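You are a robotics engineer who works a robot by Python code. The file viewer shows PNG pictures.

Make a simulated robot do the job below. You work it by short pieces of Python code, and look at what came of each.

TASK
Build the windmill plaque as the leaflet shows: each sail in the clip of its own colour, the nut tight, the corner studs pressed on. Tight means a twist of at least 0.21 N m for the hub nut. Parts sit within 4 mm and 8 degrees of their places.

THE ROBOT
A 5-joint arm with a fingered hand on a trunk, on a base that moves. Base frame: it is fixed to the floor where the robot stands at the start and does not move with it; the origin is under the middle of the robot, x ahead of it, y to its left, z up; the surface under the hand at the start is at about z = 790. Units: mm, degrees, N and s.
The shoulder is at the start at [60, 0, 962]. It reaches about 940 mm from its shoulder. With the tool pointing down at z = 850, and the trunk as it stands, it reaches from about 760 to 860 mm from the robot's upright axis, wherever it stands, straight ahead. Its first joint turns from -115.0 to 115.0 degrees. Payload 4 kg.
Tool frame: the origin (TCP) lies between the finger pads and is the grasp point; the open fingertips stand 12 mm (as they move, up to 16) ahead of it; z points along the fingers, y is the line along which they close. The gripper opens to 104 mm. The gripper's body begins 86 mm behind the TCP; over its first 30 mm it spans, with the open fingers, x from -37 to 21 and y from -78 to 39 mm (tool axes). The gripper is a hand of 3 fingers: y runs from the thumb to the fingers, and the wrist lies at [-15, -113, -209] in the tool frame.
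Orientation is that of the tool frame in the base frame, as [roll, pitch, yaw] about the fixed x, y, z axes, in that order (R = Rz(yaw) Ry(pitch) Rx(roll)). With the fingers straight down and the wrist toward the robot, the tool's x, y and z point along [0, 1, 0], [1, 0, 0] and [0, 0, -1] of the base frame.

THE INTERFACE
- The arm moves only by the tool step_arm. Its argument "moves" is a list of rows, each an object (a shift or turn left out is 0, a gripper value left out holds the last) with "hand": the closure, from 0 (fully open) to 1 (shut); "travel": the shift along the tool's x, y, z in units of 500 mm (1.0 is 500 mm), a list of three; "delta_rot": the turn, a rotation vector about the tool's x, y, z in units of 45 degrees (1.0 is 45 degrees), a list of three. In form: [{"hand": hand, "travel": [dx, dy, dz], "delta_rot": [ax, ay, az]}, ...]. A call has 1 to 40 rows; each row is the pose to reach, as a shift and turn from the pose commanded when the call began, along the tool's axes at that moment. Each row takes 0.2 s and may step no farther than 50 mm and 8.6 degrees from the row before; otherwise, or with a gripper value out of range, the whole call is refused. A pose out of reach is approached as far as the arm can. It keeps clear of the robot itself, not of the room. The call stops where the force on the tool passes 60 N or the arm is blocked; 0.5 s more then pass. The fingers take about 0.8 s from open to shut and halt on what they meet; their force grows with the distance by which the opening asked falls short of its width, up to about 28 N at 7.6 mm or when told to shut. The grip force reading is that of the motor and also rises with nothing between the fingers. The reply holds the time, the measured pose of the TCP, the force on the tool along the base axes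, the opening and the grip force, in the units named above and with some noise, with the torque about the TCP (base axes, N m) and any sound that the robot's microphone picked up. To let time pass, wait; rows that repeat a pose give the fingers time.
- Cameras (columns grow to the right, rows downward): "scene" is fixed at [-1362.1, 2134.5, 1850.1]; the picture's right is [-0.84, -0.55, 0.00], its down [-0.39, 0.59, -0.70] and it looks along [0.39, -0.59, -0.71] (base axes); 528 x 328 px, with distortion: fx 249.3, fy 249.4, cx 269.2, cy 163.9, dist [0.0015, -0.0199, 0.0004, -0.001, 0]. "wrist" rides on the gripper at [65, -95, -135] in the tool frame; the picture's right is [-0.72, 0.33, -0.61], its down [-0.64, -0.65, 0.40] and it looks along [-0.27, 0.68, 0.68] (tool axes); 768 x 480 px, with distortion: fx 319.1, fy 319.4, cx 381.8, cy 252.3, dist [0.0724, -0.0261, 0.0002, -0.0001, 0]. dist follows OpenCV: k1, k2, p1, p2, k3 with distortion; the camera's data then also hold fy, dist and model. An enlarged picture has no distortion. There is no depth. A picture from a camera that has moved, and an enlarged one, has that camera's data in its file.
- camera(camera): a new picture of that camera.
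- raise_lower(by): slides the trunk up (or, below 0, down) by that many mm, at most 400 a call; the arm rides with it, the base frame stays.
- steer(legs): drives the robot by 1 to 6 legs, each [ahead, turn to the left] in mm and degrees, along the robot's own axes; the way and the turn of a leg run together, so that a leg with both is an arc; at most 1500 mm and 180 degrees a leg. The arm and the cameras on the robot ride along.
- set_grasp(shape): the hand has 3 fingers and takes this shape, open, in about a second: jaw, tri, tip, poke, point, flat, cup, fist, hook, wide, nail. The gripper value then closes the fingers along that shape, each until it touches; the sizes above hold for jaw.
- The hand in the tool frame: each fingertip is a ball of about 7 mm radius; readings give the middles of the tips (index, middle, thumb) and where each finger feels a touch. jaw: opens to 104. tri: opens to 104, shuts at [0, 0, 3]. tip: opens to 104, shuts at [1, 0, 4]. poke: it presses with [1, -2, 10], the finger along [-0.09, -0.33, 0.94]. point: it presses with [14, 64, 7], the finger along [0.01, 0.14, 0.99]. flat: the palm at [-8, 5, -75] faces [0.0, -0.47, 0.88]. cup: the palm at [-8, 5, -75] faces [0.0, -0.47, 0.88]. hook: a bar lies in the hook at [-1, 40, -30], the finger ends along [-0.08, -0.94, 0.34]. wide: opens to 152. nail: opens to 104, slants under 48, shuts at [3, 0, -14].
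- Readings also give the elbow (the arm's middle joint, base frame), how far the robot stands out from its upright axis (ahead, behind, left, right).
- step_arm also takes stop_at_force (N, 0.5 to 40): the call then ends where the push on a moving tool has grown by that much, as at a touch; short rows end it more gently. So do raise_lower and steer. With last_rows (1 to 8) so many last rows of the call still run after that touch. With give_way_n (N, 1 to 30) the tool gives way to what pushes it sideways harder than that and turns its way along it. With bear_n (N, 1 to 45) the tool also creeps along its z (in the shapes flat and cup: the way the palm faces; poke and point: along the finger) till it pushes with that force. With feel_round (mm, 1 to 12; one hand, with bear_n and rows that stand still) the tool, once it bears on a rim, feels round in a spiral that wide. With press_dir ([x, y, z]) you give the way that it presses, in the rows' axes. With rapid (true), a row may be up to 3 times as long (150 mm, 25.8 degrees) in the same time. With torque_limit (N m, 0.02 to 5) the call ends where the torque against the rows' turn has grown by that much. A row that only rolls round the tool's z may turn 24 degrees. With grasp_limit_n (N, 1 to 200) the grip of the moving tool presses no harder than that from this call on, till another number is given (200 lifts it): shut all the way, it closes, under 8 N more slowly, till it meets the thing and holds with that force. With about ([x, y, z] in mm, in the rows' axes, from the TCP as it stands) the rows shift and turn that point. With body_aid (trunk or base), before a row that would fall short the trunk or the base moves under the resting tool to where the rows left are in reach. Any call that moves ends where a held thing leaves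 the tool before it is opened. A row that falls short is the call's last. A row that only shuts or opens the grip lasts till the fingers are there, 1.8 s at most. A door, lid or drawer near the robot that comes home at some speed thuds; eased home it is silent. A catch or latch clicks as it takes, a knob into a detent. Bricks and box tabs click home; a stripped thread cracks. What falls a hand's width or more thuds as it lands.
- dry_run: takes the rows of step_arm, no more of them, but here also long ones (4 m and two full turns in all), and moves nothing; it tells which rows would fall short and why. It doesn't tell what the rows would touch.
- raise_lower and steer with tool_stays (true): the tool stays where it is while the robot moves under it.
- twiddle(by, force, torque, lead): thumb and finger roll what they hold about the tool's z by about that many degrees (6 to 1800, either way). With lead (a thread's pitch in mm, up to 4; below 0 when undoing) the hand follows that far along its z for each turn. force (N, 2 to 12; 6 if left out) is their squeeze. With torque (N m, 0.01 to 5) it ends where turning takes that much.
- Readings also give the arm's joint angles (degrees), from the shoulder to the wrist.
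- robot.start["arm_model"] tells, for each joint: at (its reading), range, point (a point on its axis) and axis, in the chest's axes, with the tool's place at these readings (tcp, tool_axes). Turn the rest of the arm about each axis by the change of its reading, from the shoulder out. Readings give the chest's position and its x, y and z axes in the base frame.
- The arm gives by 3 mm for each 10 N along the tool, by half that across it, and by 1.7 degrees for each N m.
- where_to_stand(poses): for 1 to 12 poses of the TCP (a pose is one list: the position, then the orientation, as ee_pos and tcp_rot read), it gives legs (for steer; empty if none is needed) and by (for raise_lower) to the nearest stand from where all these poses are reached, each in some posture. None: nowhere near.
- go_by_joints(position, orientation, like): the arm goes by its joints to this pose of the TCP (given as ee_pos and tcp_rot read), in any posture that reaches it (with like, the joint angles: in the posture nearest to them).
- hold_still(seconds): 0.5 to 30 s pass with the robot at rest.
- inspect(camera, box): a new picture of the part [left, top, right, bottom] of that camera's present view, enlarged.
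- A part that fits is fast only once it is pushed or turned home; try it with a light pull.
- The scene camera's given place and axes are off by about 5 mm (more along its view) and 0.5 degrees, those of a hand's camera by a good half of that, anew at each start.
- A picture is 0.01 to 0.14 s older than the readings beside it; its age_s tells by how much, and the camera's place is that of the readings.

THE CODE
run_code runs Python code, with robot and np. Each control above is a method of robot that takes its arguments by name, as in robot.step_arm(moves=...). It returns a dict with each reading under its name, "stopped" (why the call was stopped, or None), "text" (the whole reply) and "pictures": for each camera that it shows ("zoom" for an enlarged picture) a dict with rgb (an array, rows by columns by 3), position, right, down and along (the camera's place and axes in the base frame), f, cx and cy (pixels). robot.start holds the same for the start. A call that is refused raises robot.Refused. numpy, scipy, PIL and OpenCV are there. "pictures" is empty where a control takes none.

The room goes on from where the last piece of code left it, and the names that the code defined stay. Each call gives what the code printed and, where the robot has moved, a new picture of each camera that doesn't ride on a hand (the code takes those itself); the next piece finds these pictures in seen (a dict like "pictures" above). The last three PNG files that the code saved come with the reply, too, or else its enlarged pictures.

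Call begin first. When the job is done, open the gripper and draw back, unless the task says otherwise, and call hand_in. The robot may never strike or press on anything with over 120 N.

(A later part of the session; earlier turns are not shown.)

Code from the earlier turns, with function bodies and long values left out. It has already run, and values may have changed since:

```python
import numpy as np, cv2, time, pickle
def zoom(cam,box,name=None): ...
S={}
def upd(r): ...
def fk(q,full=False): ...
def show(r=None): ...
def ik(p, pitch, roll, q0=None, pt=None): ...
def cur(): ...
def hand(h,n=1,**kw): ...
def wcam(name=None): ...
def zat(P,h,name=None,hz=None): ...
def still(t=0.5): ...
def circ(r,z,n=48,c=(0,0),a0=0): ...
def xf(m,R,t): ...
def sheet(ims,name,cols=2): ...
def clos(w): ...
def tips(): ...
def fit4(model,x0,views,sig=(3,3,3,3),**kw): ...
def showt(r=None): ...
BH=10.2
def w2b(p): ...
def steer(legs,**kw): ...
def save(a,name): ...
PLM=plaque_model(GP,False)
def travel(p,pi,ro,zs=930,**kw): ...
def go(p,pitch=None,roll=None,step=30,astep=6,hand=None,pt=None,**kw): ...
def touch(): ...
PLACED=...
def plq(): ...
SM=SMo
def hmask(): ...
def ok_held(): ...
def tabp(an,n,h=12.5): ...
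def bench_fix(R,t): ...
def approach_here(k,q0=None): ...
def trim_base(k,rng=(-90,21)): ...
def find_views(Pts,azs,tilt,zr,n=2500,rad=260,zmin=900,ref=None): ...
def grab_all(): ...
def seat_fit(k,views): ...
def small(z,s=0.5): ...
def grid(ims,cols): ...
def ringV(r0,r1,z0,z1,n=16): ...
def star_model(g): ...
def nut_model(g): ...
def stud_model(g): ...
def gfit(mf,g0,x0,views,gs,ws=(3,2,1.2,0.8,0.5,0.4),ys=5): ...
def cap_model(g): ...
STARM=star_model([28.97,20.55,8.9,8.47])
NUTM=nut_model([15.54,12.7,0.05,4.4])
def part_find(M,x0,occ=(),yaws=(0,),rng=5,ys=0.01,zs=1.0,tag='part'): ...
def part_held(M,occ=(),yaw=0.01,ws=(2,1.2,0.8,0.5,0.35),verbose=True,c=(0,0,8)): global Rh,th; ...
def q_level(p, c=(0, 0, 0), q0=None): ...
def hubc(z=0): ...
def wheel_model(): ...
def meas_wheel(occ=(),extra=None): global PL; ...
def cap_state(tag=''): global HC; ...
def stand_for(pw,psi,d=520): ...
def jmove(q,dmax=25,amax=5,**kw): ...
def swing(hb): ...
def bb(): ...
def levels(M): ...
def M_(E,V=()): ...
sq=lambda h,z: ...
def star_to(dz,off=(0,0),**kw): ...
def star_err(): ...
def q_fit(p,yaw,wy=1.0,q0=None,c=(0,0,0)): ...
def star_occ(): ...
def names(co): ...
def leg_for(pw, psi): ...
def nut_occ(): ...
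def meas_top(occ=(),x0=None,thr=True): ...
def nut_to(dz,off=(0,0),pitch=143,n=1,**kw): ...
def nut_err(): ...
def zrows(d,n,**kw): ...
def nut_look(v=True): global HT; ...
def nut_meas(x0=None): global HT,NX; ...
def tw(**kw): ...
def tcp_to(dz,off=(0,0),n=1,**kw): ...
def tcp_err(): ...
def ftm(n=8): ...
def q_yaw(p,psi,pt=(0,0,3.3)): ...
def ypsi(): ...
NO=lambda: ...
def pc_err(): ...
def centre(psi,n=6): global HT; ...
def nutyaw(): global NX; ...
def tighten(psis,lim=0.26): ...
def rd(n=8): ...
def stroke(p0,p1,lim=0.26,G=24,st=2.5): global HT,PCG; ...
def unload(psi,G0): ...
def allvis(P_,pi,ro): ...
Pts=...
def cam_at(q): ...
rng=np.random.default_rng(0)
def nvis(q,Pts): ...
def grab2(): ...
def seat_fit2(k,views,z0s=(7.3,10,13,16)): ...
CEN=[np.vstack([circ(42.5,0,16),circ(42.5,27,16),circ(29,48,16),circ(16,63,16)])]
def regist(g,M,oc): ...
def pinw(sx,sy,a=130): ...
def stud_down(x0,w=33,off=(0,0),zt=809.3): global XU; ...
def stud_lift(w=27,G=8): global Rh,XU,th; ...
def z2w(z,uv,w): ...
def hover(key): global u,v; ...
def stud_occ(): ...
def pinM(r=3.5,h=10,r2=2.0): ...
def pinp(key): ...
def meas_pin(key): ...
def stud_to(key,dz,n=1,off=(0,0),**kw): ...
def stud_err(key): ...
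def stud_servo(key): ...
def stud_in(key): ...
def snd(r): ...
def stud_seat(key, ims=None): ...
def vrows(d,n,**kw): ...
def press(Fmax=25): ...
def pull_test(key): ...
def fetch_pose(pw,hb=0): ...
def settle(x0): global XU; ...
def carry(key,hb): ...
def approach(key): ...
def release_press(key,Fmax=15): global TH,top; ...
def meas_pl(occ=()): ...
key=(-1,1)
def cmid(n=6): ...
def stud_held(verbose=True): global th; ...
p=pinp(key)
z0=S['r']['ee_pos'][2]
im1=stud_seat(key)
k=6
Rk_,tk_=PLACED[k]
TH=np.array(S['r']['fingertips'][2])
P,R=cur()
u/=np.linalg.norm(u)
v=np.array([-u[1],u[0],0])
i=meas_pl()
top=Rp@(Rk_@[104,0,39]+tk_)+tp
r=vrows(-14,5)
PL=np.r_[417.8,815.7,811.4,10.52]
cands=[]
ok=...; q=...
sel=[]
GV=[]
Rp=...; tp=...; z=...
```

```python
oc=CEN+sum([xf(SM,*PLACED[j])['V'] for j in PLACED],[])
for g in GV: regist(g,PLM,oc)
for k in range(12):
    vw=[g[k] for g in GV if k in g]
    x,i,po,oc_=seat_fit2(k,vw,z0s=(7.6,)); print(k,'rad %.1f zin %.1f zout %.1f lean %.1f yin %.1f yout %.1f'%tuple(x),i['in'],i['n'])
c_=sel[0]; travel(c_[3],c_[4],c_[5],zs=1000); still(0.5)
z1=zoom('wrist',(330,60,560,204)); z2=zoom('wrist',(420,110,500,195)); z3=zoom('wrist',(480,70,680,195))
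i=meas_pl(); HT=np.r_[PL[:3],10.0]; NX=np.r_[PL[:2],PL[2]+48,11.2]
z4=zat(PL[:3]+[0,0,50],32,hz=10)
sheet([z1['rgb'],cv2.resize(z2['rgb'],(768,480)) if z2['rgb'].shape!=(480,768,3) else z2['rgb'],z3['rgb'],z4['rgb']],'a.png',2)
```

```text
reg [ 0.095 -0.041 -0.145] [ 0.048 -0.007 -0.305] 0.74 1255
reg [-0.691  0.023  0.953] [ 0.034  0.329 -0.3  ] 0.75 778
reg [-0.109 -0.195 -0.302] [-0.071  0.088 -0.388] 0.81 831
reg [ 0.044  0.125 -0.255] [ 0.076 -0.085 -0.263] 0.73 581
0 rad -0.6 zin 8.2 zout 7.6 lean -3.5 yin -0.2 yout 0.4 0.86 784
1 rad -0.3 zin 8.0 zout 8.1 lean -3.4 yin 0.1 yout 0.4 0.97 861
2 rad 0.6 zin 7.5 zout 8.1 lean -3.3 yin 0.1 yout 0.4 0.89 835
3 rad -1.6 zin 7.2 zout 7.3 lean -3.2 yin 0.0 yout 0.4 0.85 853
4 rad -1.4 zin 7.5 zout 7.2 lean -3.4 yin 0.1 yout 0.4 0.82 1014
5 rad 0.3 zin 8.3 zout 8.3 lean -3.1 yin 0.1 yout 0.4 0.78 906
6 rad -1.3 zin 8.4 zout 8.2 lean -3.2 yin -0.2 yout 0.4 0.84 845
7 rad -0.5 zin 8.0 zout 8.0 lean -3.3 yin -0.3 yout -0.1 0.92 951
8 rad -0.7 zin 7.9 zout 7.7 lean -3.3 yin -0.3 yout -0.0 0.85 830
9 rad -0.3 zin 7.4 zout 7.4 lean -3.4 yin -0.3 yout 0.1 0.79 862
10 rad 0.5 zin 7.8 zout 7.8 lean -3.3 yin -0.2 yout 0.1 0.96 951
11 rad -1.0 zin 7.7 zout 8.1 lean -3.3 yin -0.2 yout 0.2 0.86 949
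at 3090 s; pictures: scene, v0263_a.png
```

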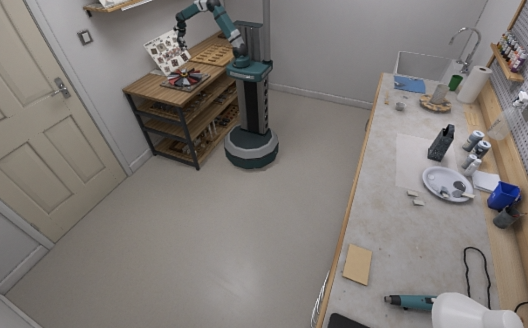

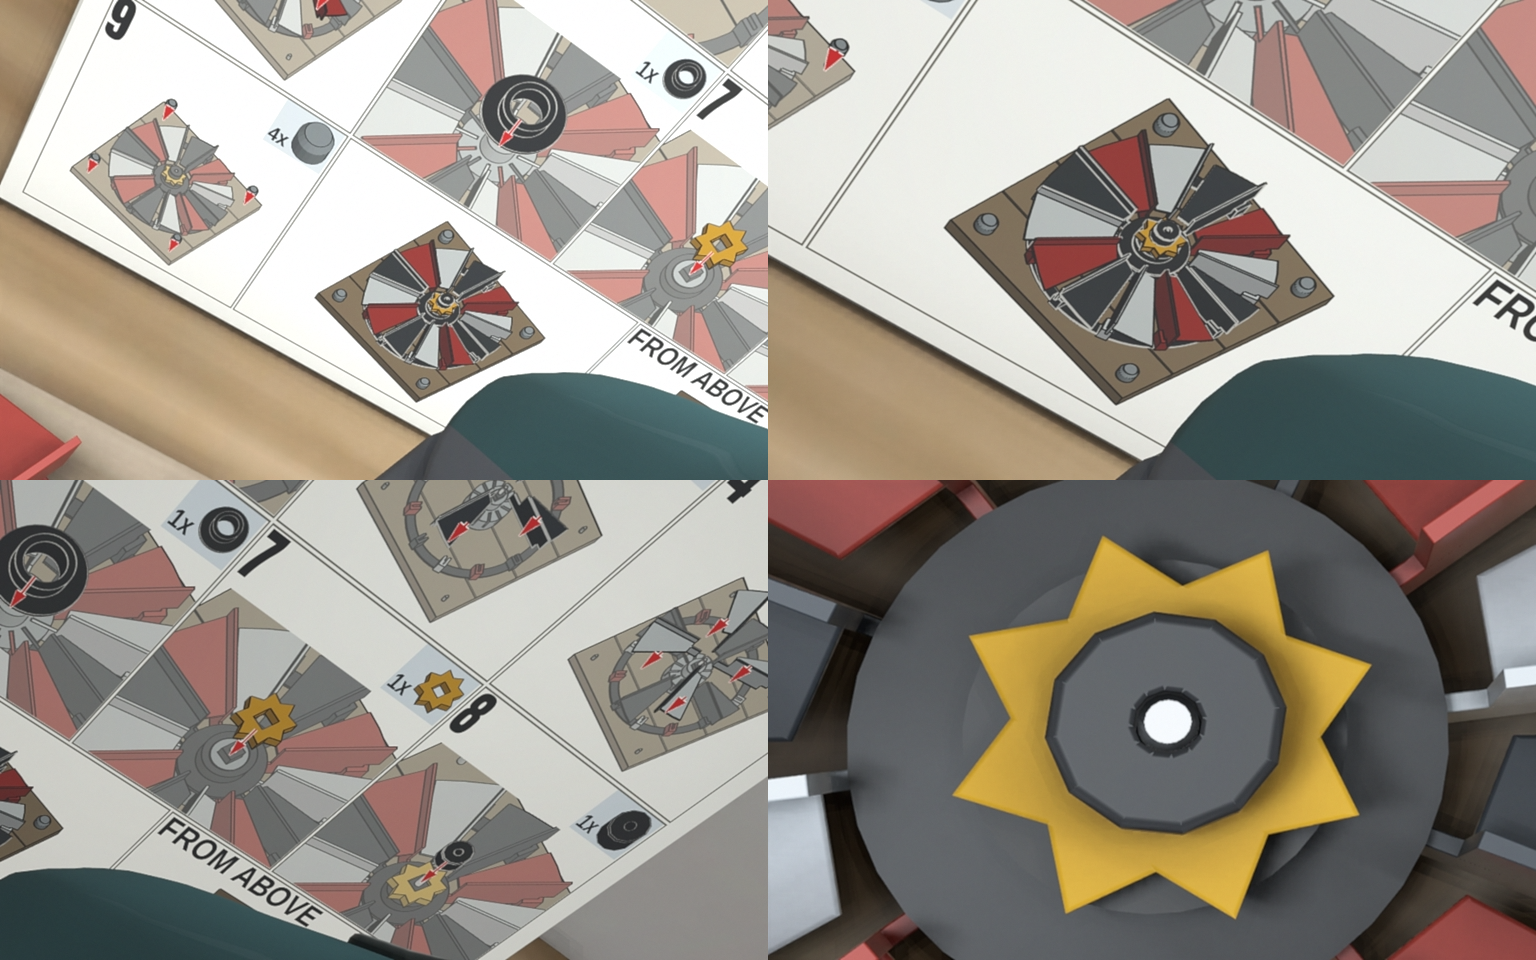

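```python
z4['mask']=hmask()
best=max([fit4(NUTM,np.r_[PL[:2],PL[2]+48.5,y0],[z4],sig=(1.5,1.5,1.5,8),ws=(1.2,0.8,0.5,0.35),ds=0.8) for y0 in (1,11,21)],key=lambda o:o[1]['in']); print('nut',best[0][:3]-PL[:3],best[0][3]%30,best[1]['in'])
x,i=fit4(STARM,np.r_[PL[:2],PL[2]+39.1,7],[z4],sig=(1.5,1.5,1,4),ws=(1.5,0.8,0.5,0.35),ds=0.8,occ=[np.vstack([circ(16,48,12),circ(16,62,12)])+PL[:3]]); print('star',x[:3]-PL[:3],x[3]-10.5,i['in'])
hand(0.0,5,grasp_limit_n=200)
b=np.array(S['r']['robot x, y, heading']); sh=b[:2]+60*np.array([np.cos(np.radians(b[2])),np.sin(np.radians(b[2]))])
a=np.radians(BH); travel(np.r_[sh+430*np.array([np.cos(a),np.sin(a)]),1030],143,0,zs=1030); show()
steer([[-420,0]]); print(bb()); still(1); showt()
c=wcam('b.png')
s1=robot.camera(camera='scene')['pictures']['scene']['rgb']; s0=robot.start['pictures']['scene']['rgb']
save(np.vstack([cv2.resize(s,None,fx=2,fy=2,interpolation=cv2.INTER_CUBIC) for s in (s0,s1)]),'a.png')
```

```text
nut [ 0.201 -0.078 47.335] 11.203884445967713 0.98
star [ 0.182 -0.128 39.334] -3.4426755388448758 1.0
t 3094.1 pos [320.9, 733.1, 1031.3] rot [179.8, -0.2, 98.2] F [-0.9, -0.1, -0.1] T [0.01, -0.01, 0.01] w 100.0 gf 0.0 q [91.9, -1.5, 133.7, 10.7, 0.4] base [-90.9, 596.3, 100.4] chestz 1109.1 STOP: None
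    joints allow a turn about the tool's z of: [0.0, 0.0] | stops so far: 1
[ 16.404 180.955  89.8  ]
t 3097.7 pos [397.4, 315.9, 1030.5] rot [-179.9, -0.3, 97.9] F [0.3, -0.4, -0.2] T [0.01, 0.0, -0.02] w 100.0 gf 0.0 q [91.9, -1.4, 133.5, 11.0, 0.5] base [-16.0, 181.2, 100.0] chestz 1109.5 STOP: None
    mean force: [0.23, -0.24, -0.03] | stops so far: 1
    tips [[0.2, 54.4, 4.0], [-7.6, -4.1, -46.9], [0.4, -59.8, 0.7]]
at 3098 s; pictures: scene, v0264_b.png, v0265_a.png
```

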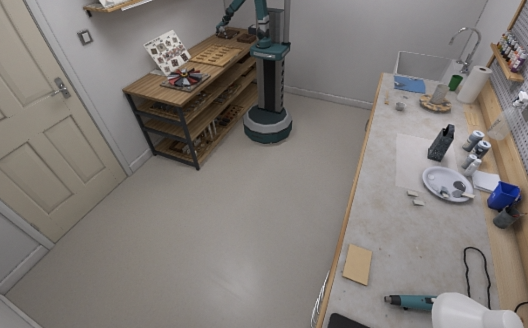

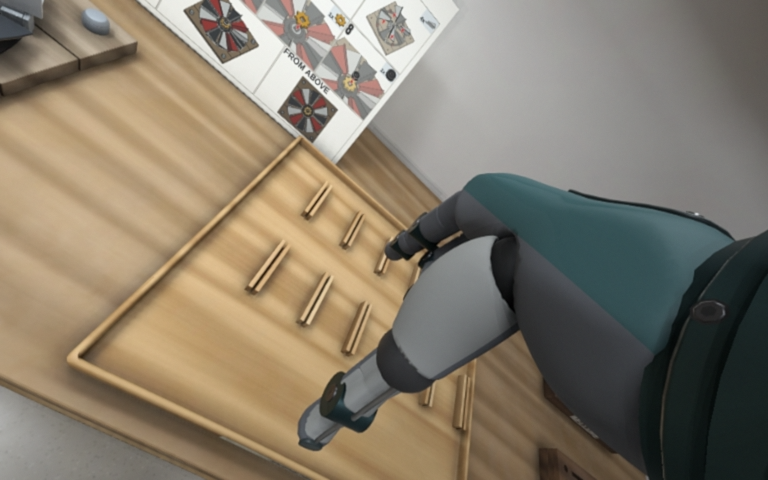

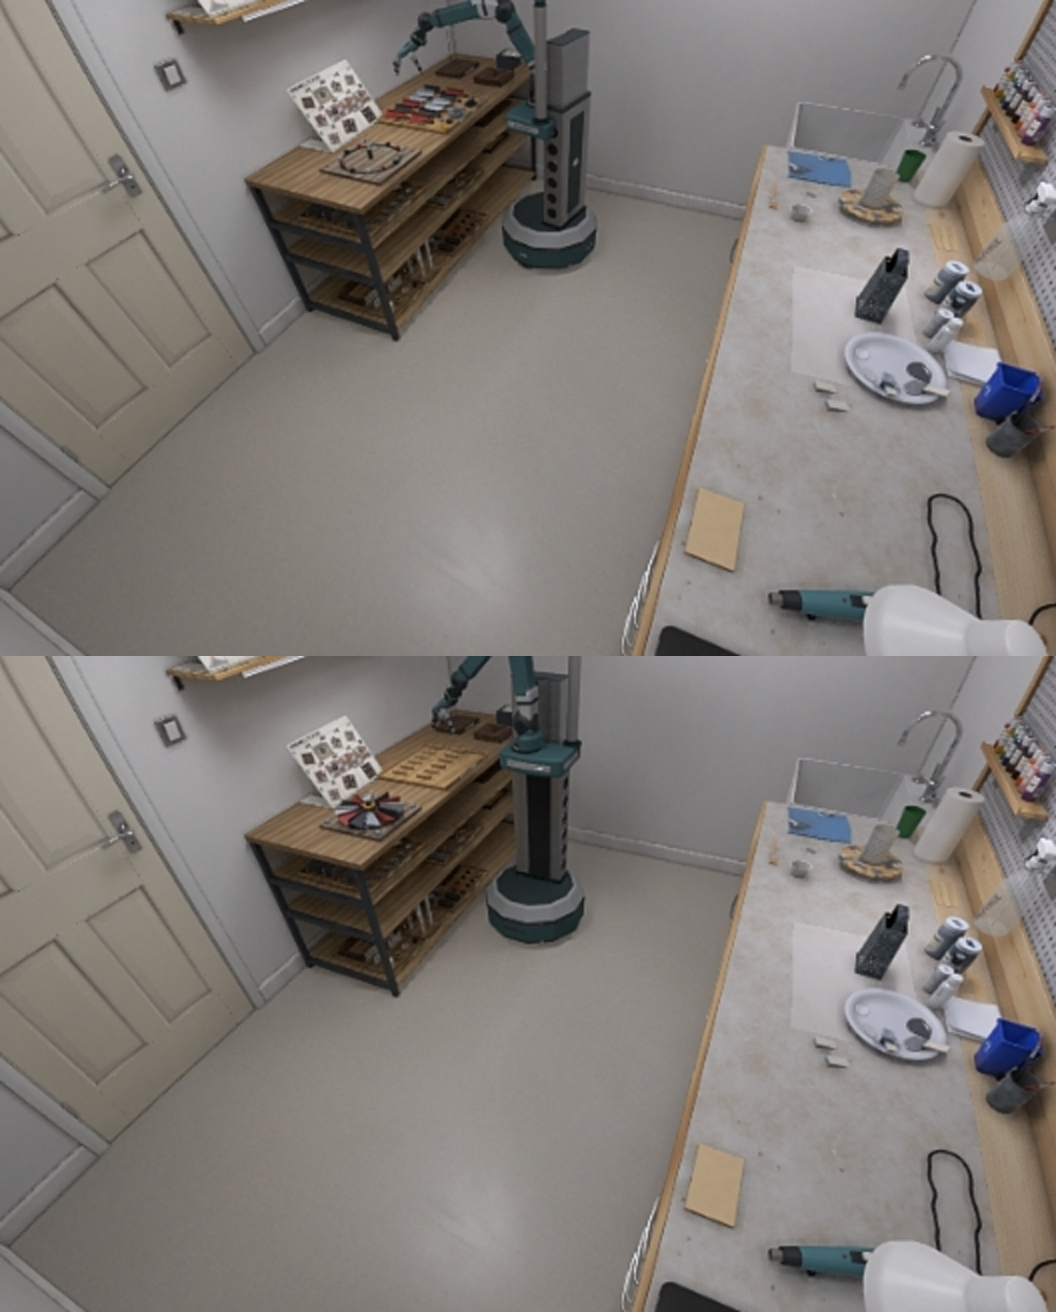

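Request:
hand_in()

```text
Handed in.
```

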